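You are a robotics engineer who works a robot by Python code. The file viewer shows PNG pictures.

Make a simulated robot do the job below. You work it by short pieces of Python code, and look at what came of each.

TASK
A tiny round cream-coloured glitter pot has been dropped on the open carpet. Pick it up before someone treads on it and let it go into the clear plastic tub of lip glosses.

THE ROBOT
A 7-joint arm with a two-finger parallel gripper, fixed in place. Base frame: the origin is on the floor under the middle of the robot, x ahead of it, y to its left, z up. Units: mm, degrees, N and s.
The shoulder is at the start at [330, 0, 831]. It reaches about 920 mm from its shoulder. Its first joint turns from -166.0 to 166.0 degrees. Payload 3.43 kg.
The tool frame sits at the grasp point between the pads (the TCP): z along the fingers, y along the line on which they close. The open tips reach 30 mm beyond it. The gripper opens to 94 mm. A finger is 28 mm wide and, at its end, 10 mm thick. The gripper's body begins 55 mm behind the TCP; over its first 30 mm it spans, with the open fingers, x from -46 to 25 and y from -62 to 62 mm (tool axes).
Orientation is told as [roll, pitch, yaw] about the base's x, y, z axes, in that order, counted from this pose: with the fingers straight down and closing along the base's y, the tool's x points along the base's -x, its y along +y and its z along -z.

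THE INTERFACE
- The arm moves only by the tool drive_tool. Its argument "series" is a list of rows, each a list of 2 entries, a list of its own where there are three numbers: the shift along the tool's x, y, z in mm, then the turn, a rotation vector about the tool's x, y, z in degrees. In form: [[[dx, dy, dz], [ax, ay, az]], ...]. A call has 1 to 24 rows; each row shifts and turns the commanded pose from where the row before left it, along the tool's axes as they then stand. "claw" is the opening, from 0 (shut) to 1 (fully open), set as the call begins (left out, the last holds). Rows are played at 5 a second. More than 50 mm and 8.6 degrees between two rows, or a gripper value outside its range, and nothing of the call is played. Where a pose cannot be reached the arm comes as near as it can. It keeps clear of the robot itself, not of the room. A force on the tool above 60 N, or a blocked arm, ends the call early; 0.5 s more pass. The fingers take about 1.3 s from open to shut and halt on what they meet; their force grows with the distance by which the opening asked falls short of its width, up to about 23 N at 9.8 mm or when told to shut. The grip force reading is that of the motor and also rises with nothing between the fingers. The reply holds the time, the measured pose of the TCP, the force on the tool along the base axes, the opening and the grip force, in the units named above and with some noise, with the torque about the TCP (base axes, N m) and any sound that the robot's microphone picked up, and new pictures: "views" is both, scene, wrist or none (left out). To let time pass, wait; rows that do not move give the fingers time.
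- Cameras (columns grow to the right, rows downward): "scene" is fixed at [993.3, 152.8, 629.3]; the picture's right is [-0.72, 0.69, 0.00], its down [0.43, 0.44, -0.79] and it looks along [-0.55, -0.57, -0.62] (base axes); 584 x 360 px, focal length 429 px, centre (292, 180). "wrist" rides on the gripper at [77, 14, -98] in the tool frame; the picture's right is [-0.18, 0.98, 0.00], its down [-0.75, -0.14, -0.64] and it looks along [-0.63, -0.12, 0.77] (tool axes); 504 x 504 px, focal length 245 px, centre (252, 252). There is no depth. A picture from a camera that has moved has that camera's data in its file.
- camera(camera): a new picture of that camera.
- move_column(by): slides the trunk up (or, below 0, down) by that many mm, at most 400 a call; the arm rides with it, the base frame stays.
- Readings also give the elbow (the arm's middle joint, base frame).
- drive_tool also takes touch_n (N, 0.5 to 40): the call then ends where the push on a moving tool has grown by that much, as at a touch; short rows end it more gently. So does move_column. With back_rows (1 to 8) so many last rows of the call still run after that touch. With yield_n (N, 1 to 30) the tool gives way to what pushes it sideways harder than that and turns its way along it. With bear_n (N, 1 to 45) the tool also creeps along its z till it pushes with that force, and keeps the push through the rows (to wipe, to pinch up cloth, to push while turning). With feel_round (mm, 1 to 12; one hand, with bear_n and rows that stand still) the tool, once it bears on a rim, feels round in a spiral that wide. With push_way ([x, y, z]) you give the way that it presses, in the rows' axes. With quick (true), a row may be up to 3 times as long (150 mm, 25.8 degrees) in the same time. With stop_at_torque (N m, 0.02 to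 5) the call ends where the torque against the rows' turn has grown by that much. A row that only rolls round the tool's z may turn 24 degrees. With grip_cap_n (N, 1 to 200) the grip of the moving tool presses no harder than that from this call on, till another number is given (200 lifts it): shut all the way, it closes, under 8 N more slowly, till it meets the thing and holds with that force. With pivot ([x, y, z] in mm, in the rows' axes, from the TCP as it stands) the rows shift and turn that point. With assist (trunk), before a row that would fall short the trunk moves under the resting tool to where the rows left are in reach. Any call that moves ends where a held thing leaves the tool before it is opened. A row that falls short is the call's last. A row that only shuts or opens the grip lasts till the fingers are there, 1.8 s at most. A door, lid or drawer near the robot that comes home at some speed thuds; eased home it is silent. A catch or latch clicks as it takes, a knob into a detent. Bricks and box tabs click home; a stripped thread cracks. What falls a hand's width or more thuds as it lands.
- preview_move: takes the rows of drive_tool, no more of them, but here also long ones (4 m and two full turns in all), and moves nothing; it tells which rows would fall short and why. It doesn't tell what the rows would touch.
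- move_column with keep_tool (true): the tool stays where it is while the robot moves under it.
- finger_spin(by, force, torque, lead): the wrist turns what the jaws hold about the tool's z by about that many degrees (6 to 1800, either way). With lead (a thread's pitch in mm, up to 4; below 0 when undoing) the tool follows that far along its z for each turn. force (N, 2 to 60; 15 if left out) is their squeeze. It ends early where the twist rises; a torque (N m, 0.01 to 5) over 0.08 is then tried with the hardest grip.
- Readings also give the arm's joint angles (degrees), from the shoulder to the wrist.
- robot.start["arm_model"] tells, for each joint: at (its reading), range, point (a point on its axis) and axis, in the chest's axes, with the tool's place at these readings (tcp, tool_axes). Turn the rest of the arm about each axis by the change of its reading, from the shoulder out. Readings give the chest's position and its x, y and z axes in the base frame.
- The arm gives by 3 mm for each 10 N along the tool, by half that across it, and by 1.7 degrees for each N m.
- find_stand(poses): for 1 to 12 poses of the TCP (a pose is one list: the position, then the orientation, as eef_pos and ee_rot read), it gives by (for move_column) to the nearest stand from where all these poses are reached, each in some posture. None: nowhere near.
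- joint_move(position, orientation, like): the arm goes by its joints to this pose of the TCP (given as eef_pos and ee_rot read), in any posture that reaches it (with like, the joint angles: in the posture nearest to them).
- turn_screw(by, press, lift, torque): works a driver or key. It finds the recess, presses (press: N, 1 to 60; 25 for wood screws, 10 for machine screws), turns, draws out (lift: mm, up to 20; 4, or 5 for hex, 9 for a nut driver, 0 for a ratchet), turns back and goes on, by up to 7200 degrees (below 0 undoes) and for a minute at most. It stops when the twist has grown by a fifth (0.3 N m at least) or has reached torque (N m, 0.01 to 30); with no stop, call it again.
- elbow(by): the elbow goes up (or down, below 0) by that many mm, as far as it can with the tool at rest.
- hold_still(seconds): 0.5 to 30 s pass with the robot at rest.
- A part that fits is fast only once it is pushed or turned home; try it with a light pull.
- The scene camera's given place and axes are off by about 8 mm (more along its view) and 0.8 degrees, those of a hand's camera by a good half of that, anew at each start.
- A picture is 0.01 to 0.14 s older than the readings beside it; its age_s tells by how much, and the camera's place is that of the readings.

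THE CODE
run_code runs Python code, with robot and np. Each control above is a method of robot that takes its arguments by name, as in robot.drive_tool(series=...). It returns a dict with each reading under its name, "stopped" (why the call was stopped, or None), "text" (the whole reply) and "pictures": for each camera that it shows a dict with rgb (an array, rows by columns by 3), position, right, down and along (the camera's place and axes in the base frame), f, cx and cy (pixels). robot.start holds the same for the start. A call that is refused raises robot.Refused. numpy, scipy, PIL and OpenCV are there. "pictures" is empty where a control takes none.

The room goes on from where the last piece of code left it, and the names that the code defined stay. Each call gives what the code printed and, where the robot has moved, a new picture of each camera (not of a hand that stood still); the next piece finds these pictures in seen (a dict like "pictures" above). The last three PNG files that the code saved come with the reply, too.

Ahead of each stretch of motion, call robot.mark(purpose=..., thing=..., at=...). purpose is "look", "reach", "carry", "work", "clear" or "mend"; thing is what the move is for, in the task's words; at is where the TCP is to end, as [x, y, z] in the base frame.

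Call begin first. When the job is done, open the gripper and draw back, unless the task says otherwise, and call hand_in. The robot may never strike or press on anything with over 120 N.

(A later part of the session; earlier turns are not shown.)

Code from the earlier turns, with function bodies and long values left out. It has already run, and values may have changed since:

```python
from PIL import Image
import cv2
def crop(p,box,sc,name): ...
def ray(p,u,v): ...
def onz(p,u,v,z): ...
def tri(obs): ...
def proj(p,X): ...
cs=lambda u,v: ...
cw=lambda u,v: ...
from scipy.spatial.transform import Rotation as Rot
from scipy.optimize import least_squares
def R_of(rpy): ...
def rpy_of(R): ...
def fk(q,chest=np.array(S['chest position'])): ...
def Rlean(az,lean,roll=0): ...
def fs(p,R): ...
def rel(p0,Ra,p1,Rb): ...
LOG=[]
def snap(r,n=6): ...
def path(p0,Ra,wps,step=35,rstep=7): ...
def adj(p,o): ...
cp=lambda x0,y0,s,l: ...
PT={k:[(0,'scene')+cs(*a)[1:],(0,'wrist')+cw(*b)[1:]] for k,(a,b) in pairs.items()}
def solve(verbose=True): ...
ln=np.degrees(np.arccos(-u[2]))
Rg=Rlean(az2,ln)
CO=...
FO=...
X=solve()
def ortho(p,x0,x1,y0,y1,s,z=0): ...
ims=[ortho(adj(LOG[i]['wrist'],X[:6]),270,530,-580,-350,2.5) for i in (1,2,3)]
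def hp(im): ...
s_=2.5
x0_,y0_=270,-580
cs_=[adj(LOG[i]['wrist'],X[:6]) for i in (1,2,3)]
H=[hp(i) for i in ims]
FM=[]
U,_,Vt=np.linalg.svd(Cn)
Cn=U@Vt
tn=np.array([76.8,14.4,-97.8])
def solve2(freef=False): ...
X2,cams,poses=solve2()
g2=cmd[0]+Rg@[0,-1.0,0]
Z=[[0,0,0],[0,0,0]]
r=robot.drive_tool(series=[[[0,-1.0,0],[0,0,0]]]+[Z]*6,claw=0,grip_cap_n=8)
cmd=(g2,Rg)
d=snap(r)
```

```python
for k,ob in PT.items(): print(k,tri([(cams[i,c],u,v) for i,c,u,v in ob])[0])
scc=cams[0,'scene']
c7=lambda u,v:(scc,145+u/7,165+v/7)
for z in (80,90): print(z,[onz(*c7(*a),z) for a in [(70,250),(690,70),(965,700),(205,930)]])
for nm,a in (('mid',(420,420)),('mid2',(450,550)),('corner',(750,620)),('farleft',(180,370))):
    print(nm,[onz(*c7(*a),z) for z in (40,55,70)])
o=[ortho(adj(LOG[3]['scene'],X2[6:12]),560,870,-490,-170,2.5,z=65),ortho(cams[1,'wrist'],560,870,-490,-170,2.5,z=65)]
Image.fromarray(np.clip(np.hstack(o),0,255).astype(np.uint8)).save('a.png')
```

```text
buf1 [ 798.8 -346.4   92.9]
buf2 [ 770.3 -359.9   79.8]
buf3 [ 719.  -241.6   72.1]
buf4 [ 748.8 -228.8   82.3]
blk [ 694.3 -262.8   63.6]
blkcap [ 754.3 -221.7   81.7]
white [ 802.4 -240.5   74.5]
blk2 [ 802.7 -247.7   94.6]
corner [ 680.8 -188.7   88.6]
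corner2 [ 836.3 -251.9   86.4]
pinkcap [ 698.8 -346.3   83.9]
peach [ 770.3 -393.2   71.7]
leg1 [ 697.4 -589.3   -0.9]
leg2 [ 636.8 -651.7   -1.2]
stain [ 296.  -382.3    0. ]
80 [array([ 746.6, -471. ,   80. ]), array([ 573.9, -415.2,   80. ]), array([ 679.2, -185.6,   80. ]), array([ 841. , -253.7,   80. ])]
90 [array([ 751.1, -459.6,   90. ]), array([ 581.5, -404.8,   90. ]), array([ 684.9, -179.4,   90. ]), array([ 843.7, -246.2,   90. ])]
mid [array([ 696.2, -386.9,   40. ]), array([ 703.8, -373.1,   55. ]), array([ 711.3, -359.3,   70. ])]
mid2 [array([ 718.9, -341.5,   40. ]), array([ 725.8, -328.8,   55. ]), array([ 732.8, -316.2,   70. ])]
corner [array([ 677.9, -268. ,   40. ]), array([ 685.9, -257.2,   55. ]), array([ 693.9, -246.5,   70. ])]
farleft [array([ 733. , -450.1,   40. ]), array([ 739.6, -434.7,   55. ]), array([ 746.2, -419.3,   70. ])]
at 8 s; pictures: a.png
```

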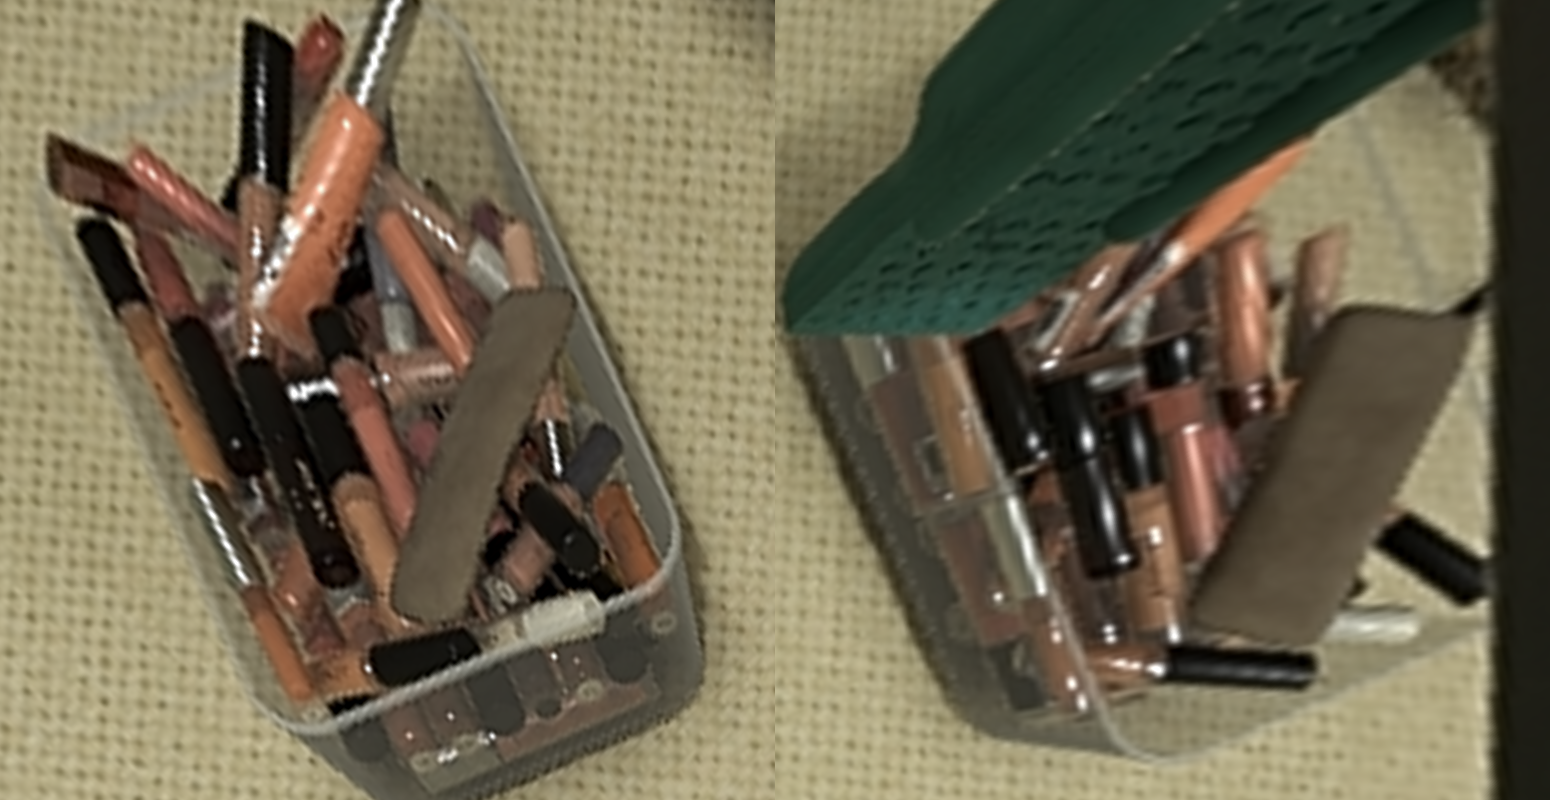

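```python
def bez(P,t):
    P=[np.array(p,float) for p in P]
    while len(P)>1: P=[a*(1-t)+b*t for a,b in zip(P,P[1:])]
    return P[0]
def curve(P,Ra,Rb,n,r0=0.0):
    rv=Rot.from_matrix(Ra.T@Rb).as_rotvec();rows=[];pp,Rp=np.array(P[0],float),Ra;pts=[]
    for i in range(1,n+1):
        t=i/n;t=t*t*(3-2*t);pn=bez(P,t);k=max(0,(t-r0)/(1-r0));Rn=Ra@Rot.from_rotvec(rv*k).as_matrix()
        rows.append(rel(pp,Rp,pn,Rn));pp,Rp=pn,Rn;pts.append(pn)
    return rows,np.array(pts)
hov=np.array([680,-290,185.]);Rh=Rlean(-40,ln)
rows,pts=curve([cmd[0],cmd[0]-Rg[:,2]*150+[0,0,25],[560,-345,225],hov],cmd[1],Rh,20,0.15)
print(pts,robot.preview_move(series=rows)['text'])
if 'every row' in robot.preview_move(series=rows[:])['text']:
    robot.mark(purpose="carry",thing="glitter pot",at=[float(v) for v in hov])
    r=robot.drive_tool(series=rows)
    cmd=(hov,Rh)
    print(r['text'])
    d=snap(r)
    crop(d['wrist'],(50,0,450,330),3,'a.png')
```

```text
[[ 399.1 -485.5   46.1]
 [ 398.8 -480.5   55.3]
 [ 399.2 -472.7   69.1]
 [ 401.4 -462.7   86.1]
 [ 406.5 -450.8  105.1]
 [ 415.2 -437.6  124.4]
 [ 428.1 -423.4  143. ]
 [ 445.2 -408.7  159.9]
 [ 466.2 -393.8  174.2]
 [ 490.3 -379.   185.6]
 [ 516.7 -364.7  193.7]
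 [ 544.2 -351.1  198.7]
 [ 571.4 -338.4  200.8]
 [ 597.3 -326.7  200.5]
 [ 620.8 -316.3  198.4]
 [ 641.1 -307.4  195.1]
 [ 657.6 -300.1  191.5]
 [ 669.8 -294.6  188.2]
 [ 677.4 -291.2  185.9]
 [ 680.  -290.   185. ]] every row is in reach
time_s: 12.0
eef_pos: [680.3, -288.9, 183.9]
ee_rot: [-0.1, -32.8, -40.2]
wrist_force: [-0.1, 0.1, -0.5]
moment: [0.01, 0.0, -0.02]
grip_width: 23.3
gripper_force: 6.5
joint angles: [29.0, -3.3, -0.4, 84.8, -8.5, -49.6, 15.3]
elbow: [344.0, -8.2, 432.1]
joints allow a turn about the tool's z of: [160.0, -190.0]
trunk travel left (down, up): [0.0, 610.0]
chest position: [330.3, -0.4, 805.2]
chest axes: [[1.0, 0.0, -0.0001], [0.0, 1.0, 0.0], [0.0001, 0.0, 1.0]]
at 12 s; pictures: scene, wrist, a.png
```

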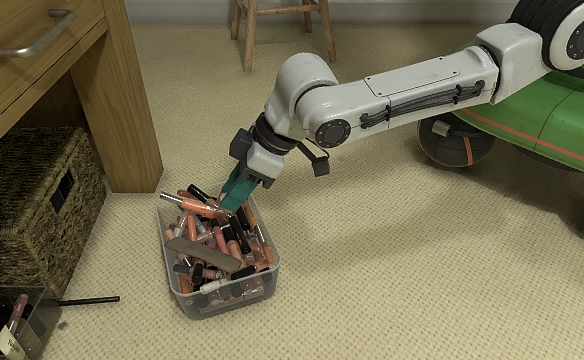

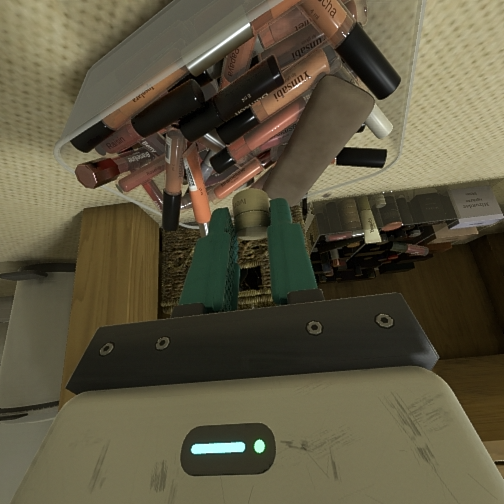

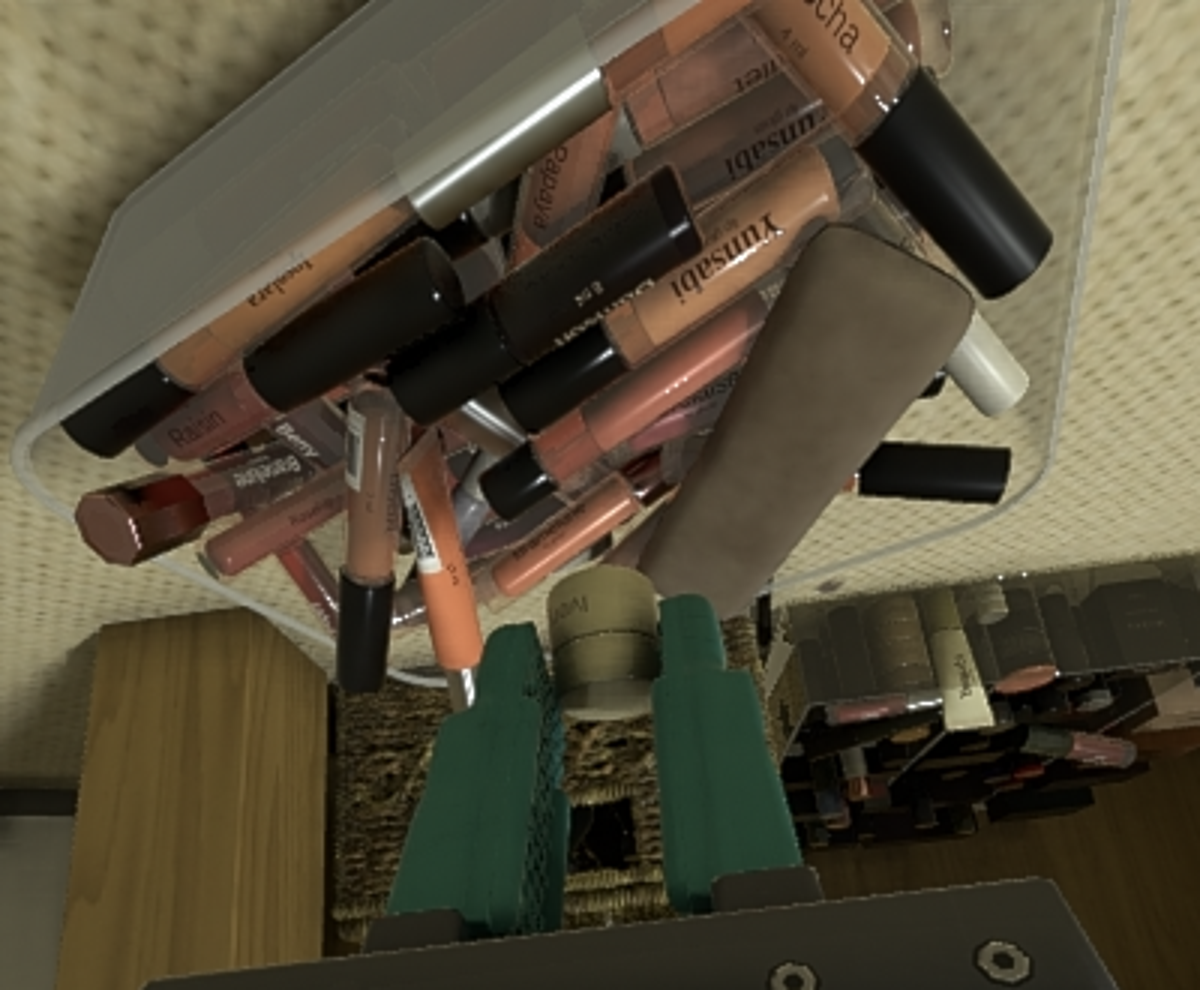

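```python
w4=adj(LOG[-1]['wrist'],X2[:6]);s3=adj(LOG[3]['scene'],X2[6:12])
c4=lambda u,v:(w4,50+u/3,v/3)
for nm,a,b in [('blk end',(685,207),(710,600)),('blkcap end',(1020,272),(605,790)),('blkcap start',(890,110),(770,725)),('silver/orange',(595,70),(832,545)),('silver end',(415,200),(785,425)),('raisin cap end',(440,275),(712,435)),('yunsabi cap',(620,340),(605,540)),('yunsabi end',(850,175),(680,710)),('pinkcap end',(493,497),(483,385)),('orange end',(500,583),(315,358)),('buf3',(825,228),(678,685)),('buf4',(972,300),(605,752)),('orange2 bottom',(420,440),(540,370))]:
    print(nm,tri([c4(*a),c7(*b)]))
def grid(im,x0,y0,s):
    im=np.clip(im*1.25,0,255).astype(np.uint8).copy()
    for x in range(x0,x0+im.shape[1]//s,20):
        for y in range(y0,y0+im.shape[0]//s,20): cv2.circle(im,((x-x0)*s,(y-y0)*s),2,(0,255,255),-1)
        cv2.putText(im,str(x),((x-x0)*s,12),0,.4,(0,255,255))
    for y in range(y0,y0+im.shape[0]//s,20): cv2.putText(im,str(y),(0,(y-y0)*s),0,.4,(0,255,255))
    return im
Image.fromarray(np.vstack([np.hstack([grid(ortho(c,640,770,-300,-180,4,z=z),640,-300,4) for c in (w4,s3,cams[1,'wrist'])]) for z in (35,50)])).save('a.png')
```

```text
blk end (array([ 694.4, -261.8,   65.5]), [np.float64(0.26573207857565156), np.float64(0.26573207857563186)])
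blkcap end (array([ 756.3, -221.1,   81.9]), [np.float64(0.825996320398159), np.float64(0.8259963203980644)])
blkcap start (array([ 710.8, -222.2,   67.8]), [np.float64(2.215491877076927), np.float64(2.215491877076904)])
silver/orange (array([ 662. , -253.4,   67.9]), [np.float64(0.6214363112524345), np.float64(0.6214363112524156)])
silver end (array([ 645.4, -290. ,   72.5]), [np.float64(0.40971079382944403), np.float64(0.4097107938293742)])
raisin cap end (array([ 658.7, -304.2,   68. ]), [np.float64(0.5569935068415158), np.float64(0.5569935068416191)])
yunsabi cap (array([ 702.6, -292.9,   69.5]), [np.float64(0.4051476094701435), np.float64(0.4051476094701259)])
yunsabi end (array([ 720.8, -238.6,   63.9]), [np.float64(1.892437931849973), np.float64(1.892437931849963)])
pinkcap end (array([ 698.5, -347.1,   83.1]), [np.float64(0.4641548887884409), np.float64(0.46415488878842975)])
orange end (array([ 724.6, -384.5,   84.3]), [np.float64(0.3114895975759093), np.float64(0.3114895975759048)])
buf3 (array([ 719.5, -243.8,   70.1]), [np.float64(0.988405565707531), np.float64(0.9884055657074913)])
buf4 (array([ 750.8, -229.2,   84.3]), [np.float64(0.33410759338306895), np.float64(0.33410759338295637)])
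orange2 bottom (array([ 677.6, -352. ,   70.2]), [np.float64(0.3018746442847243), np.float64(0.3018746442847729)])
at 12 s; pictures: a.png
```

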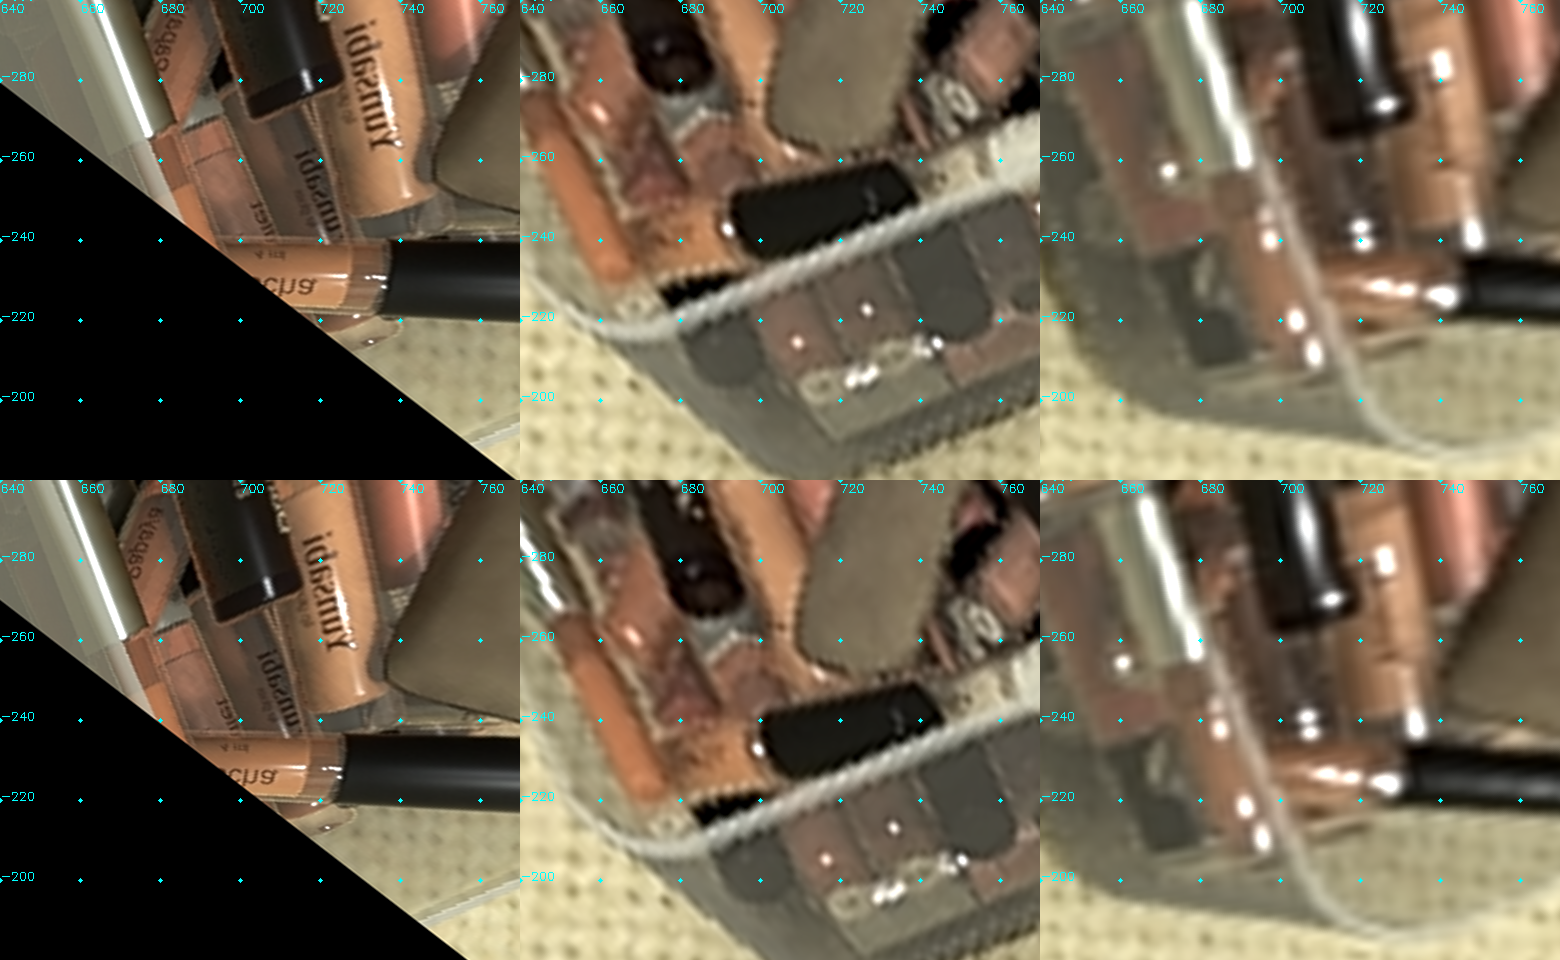

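```python
Rp=Rlean(-25,ln);pb=np.array([10,0,46.])
tgt=np.array([690.5,-245.5,59])-Rp@pb
up=tgt+[0,0,32]
rows,pts=curve([cmd[0],up+[0,0,35],up],cmd[1],Rp,7)
print(tgt,robot.preview_move(series=rows+path(up,Rp,[(tgt,Rp)],step=5))['text'])
robot.mark(purpose="carry",thing="glitter pot",at=[float(v) for v in tgt])
r=robot.drive_tool(series=rows);cmd=(up,Rp)
print(r['text'])
d=snap(r)
w5=adj(d['wrist'],X2[:6]);s5=adj(d['scene'],X2[6:12])
def over(p,box,s,name,circles):
    im=np.array(Image.fromarray(np.clip(p['rgb']*1.2,0,255).astype(np.uint8)).crop(box).resize(((box[2]-box[0])*s,(box[3]-box[1])*s),Image.BICUBIC))
    for c,col in circles:
        a=np.linspace(0,2*np.pi,40);Q=np.array(c)+11.5*np.stack([np.cos(a),np.sin(a),0*a],1)
        cv2.polylines(im,[((proj(p,Q)-box[:2])*s).astype(np.int32)],True,col,1)
    Image.fromarray(im).save(name)
cc=[([690.5,-245.5,55],(0,255,255)),(d['p']+d['R']@pb,(255,255,0))]
over(w5,(140,80,360,280),5,'a.png',cc);over(s5,(190,190,310,320),8,'b.png',cc)
```

```text
[ 675.5 -238.5  103.1] every row is in reach
time_s: 13.7
eef_pos: [675.0, -238.2, 133.8]
ee_rot: [0.0, -32.9, -25.3]
wrist_force: [0.2, -0.8, 0.1]
moment: [0.0, 0.01, -0.03]
grip_width: 23.3
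gripper_force: 6.6
joint angles: [26.0, -6.2, -0.2, 80.3, 0.4, -41.3, -0.8]
elbow: [328.3, -0.6, 433.8]
joints allow a turn about the tool's z of: [180.0, -170.0]
trunk travel left (down, up): [0.0, 610.0]
chest position: [330.3, -0.4, 805.2]
chest axes: [[1.0, 0.0, -0.0001], [0.0, 1.0, 0.0], [0.0001, 0.0, 1.0]]
at 14 s; pictures: scene, wrist, a.png, b.png
```

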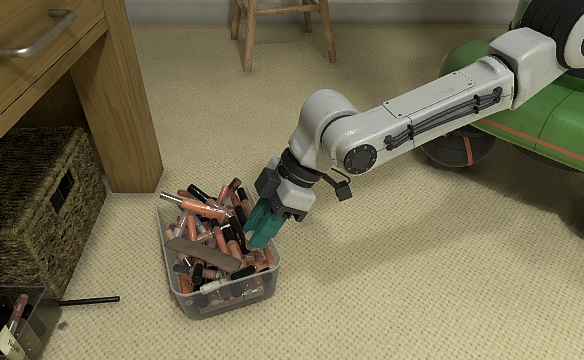

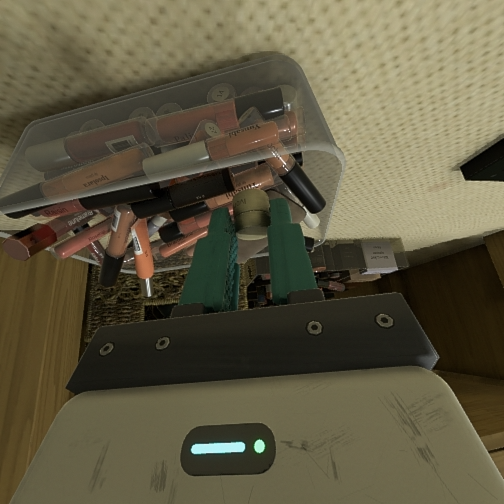

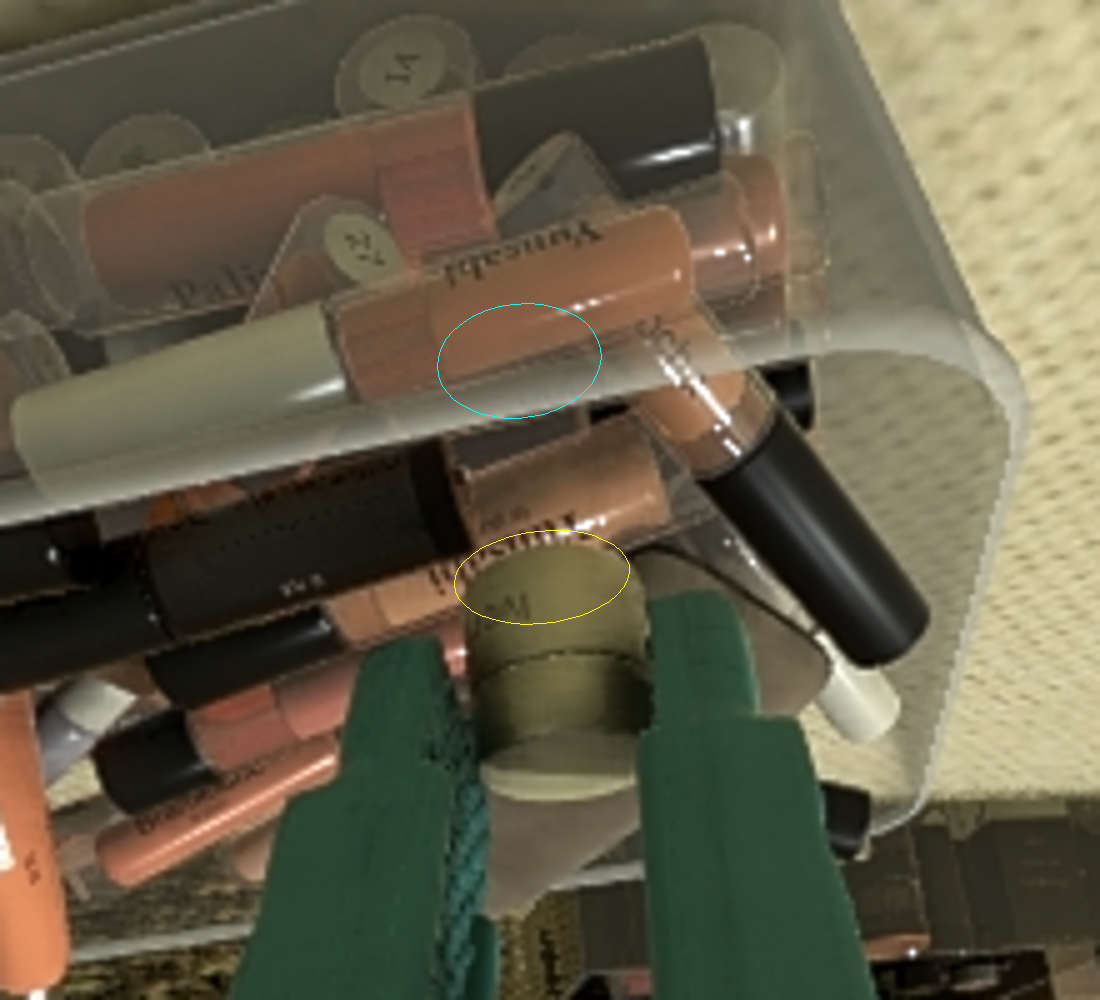

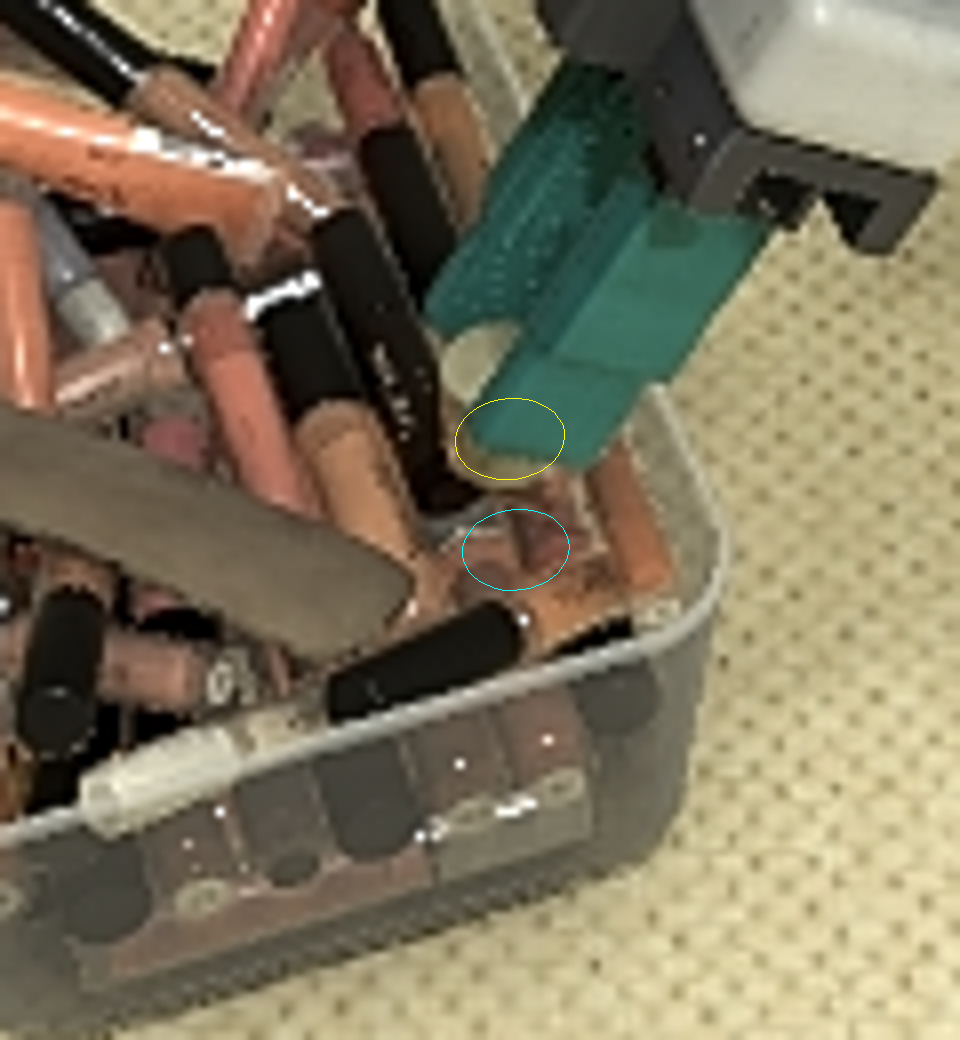

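```python
robot.mark(purpose="carry",thing="glitter pot",at=[float(v) for v in tgt])
rows=path(up,Rp,[(tgt+[0,0,12],Rp)],step=5)+path(tgt+[0,0,12],Rp,[(tgt,Rp)],step=3)
r=robot.drive_tool(series=rows,touch_n=2);cmd=(tgt,Rp)
print(r['text'],r['stopped'])
d=snap(r)
w5=adj(d['wrist'],X2[:6]);s5=adj(d['scene'],X2[6:12])
over(w5,(140,100,360,300),5,'a.png',[]);over(s5,(190,190,310,320),8,'b.png',[])
```

```text
time_s: 15.7
eef_pos: [676.1, -239.5, 102.9]
ee_rot: [0.0, -32.9, -25.4]
wrist_force: [0.2, 0.1, -0.5]
moment: [0.0, -0.02, 0.0]
grip_width: 23.3
gripper_force: 7.2
joint angles: [26.0, -3.6, 0.0, 71.8, 0.7, -35.3, -1.2]
elbow: [345.1, -4.6, 435.1]
joints allow a turn about the tool's z of: [170.0, -170.0]
trunk travel left (down, up): [0.0, 610.0]
chest position: [330.3, -0.4, 805.2]
chest axes: [[1.0, 0.0, -0.0001], [0.0, 1.0, 0.0], [0.0001, 0.0, 1.0]] None
at 16 s; pictures: scene, wrist, a.png, b.png
```

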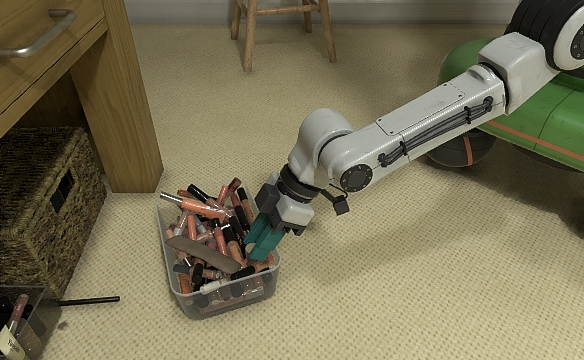

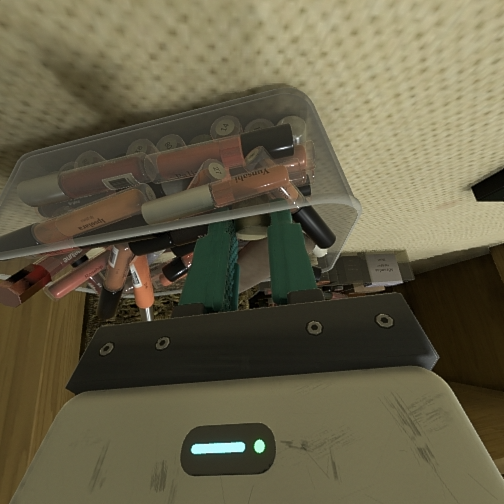

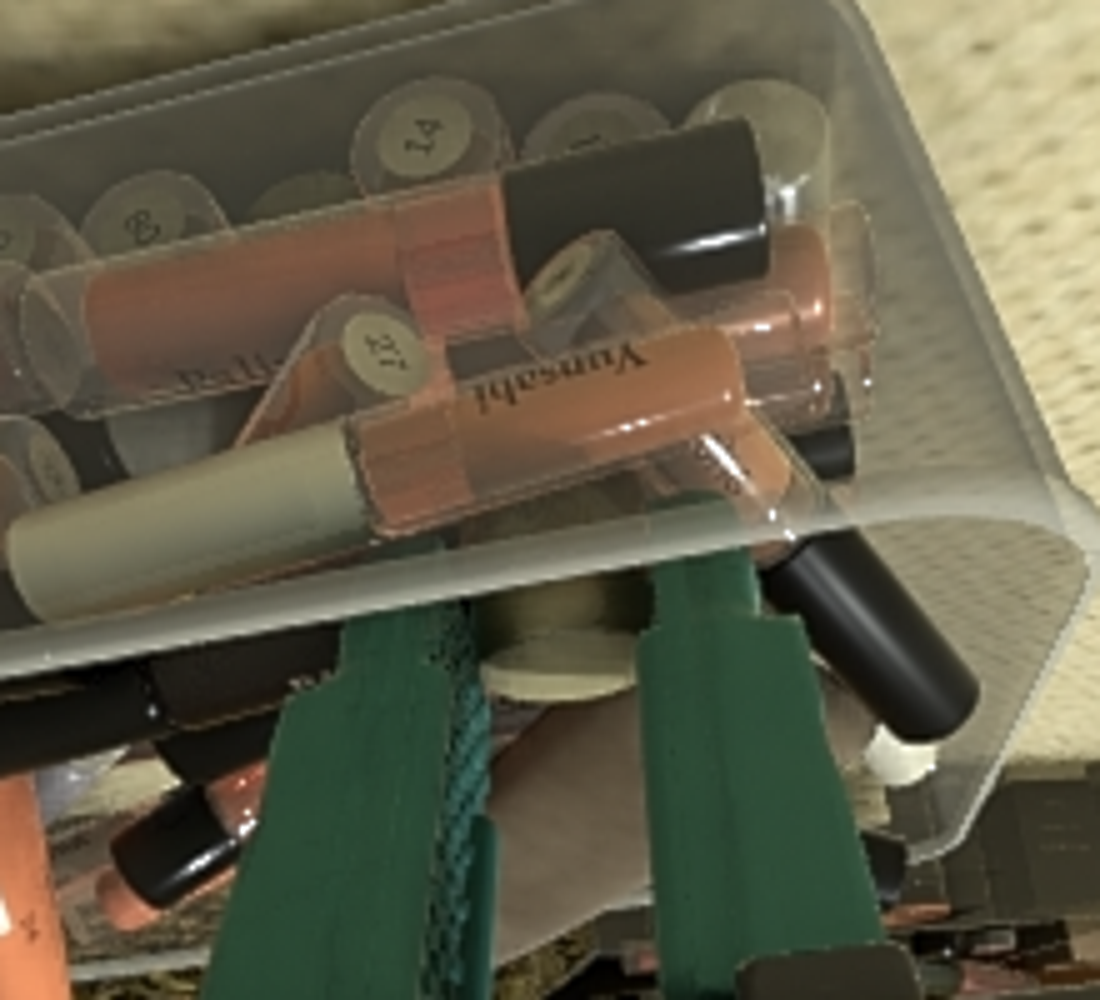

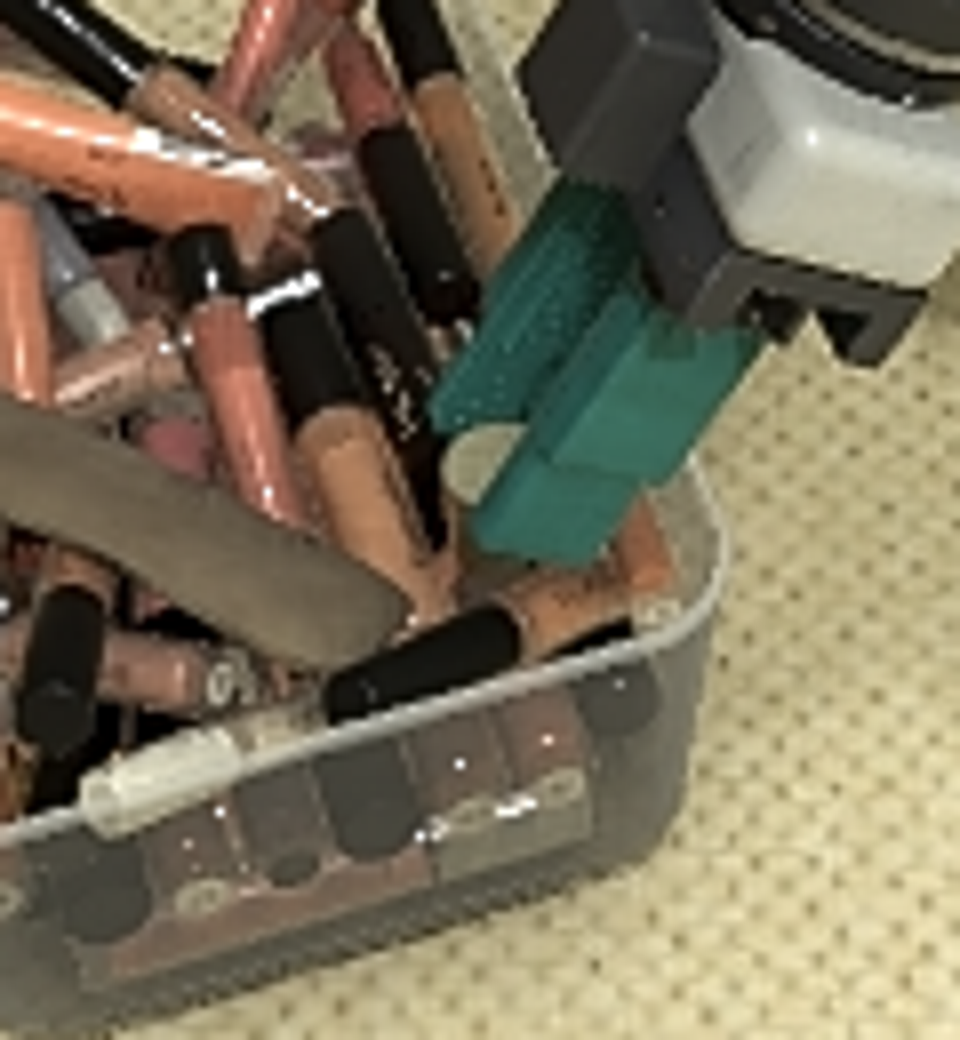

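```python
a=tgt-Rp[:,2]*25+[0,0,15];b=tgt-Rp[:,2]*90+[0,0,55]
robot.mark(purpose="clear",thing="glitter pot",at=[float(v) for v in b])
r=robot.drive_tool(series=[Z]*3+path(tgt,Rp,[(a,Rp)],step=10),claw=0.33)
print(r['text'])
if r['stopped'] is None:
    r=robot.drive_tool(series=path(a,Rp,[(b,Rp)],step=22),claw=1);cmd=(b,Rp)
    print(r['text'])
d=snap(r)
w5=adj(d['wrist'],X2[:6]);s5=adj(d['scene'],X2[6:12])
over(w5,(100,20,360,240),4,'a.png',[]);over(s5,(145,165,295,325),7,'b.png',[])
```

```text
time_s: 18.2
eef_pos: [662.6, -233.1, 137.5]
ee_rot: [0.0, -32.9, -25.4]
wrist_force: [-0.1, -0.5, 0.1]
moment: [-0.01, 0.0, 0.03]
grip_width: 30.7
gripper_force: 0.0
joint angles: [25.8, -8.4, 0.1, 83.2, 0.5, -42.0, -0.8]
elbow: [313.1, 6.5, 436.5]
joints allow a turn about the tool's z of: [180.0, -180.0]
trunk travel left (down, up): [0.0, 610.0]
chest position: [330.3, -0.4, 805.2]
chest axes: [[1.0, 0.0, -0.0001], [0.0, 1.0, 0.0], [0.0001, 0.0, 1.0]]
time_s: 19.8
eef_pos: [630.3, -219.3, 231.6]
ee_rot: [0.0, -33.0, -25.1]
wrist_force: [-0.6, -0.4, -0.3]
moment: [0.0, 0.01, -0.04]
grip_width: 93.5
gripper_force: 0.1
joint angles: [28.7, -17.0, -1.6, 107.7, 0.8, -57.9, -2.4]
elbow: [266.0, 36.6, 439.8]
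joints allow a turn about the tool's z of: [270.0, -280.0]
trunk travel left (down, up): [0.0, 610.0]
chest position: [330.3, -0.4, 805.2]
chest axes: [[1.0, 0.0, -0.0001], [0.0, 1.0, 0.0], [0.0001, 0.0, 1.0]]
at 20 s; pictures: scene, wrist, a.png, b.png
```

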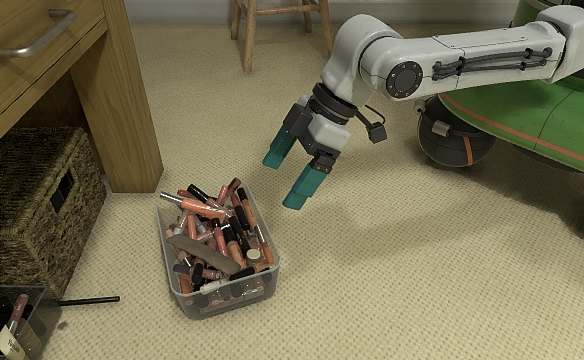

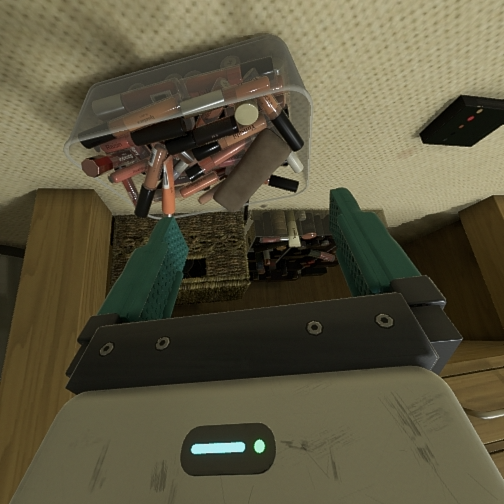

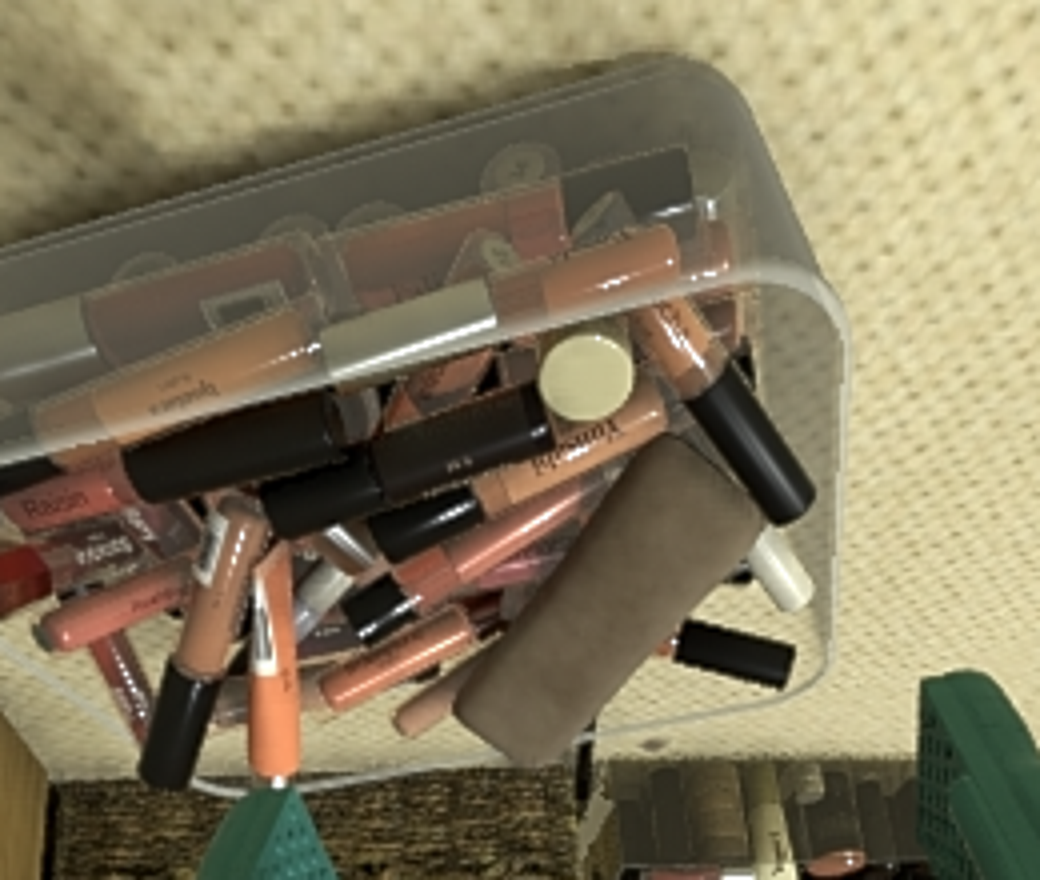

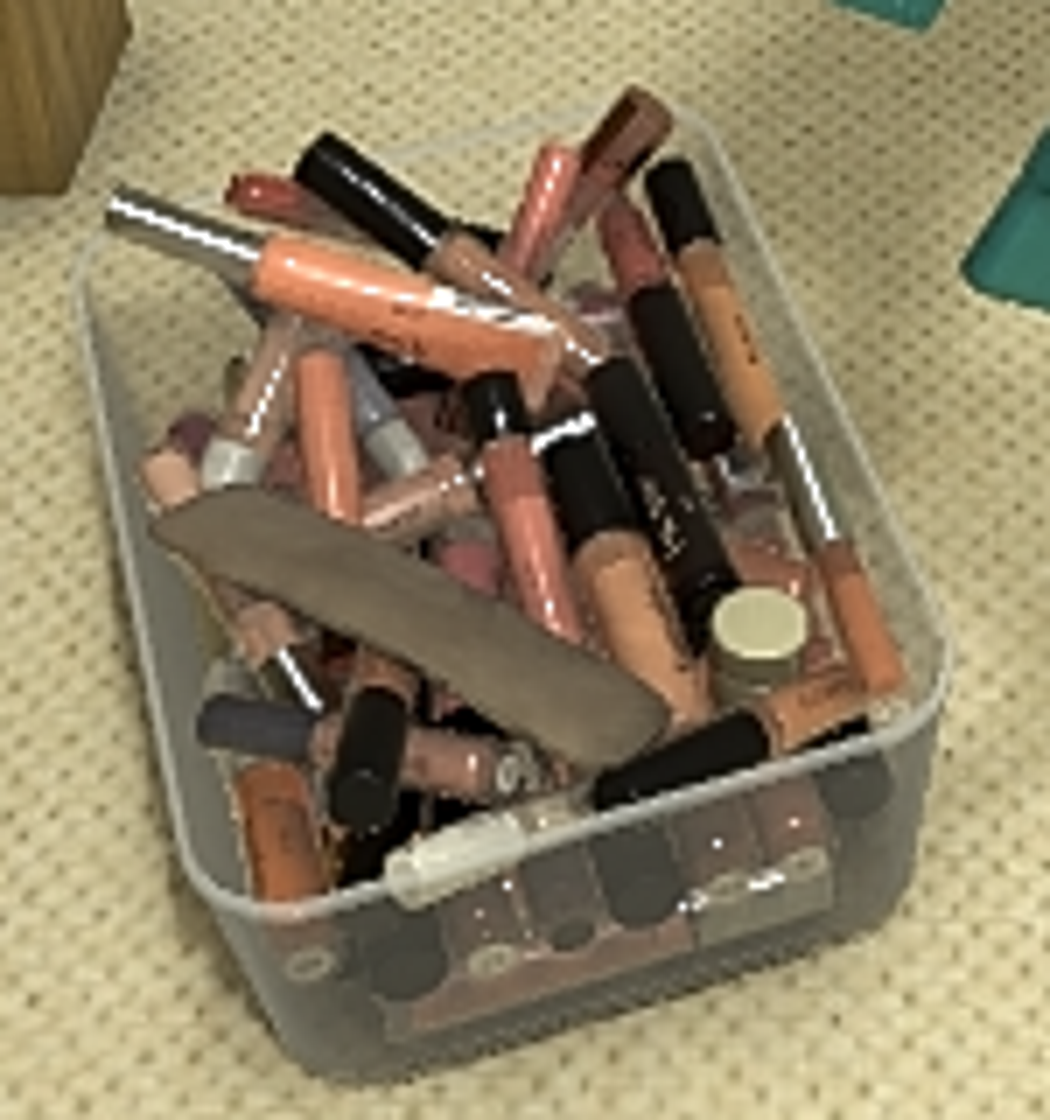

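```python
print(tri([(w5,100+586/4,20+377/4),(s5,145+760/7,165+622/7)]))
```

```text
(array([ 691.1, -246.9,   67.3]), [np.float64(0.5986199704181003), np.float64(0.5986199704181473)])
at 20 s; pictures: none, as the robot has not moved
```

Request:
hand_in()

```text
Handed in.
```

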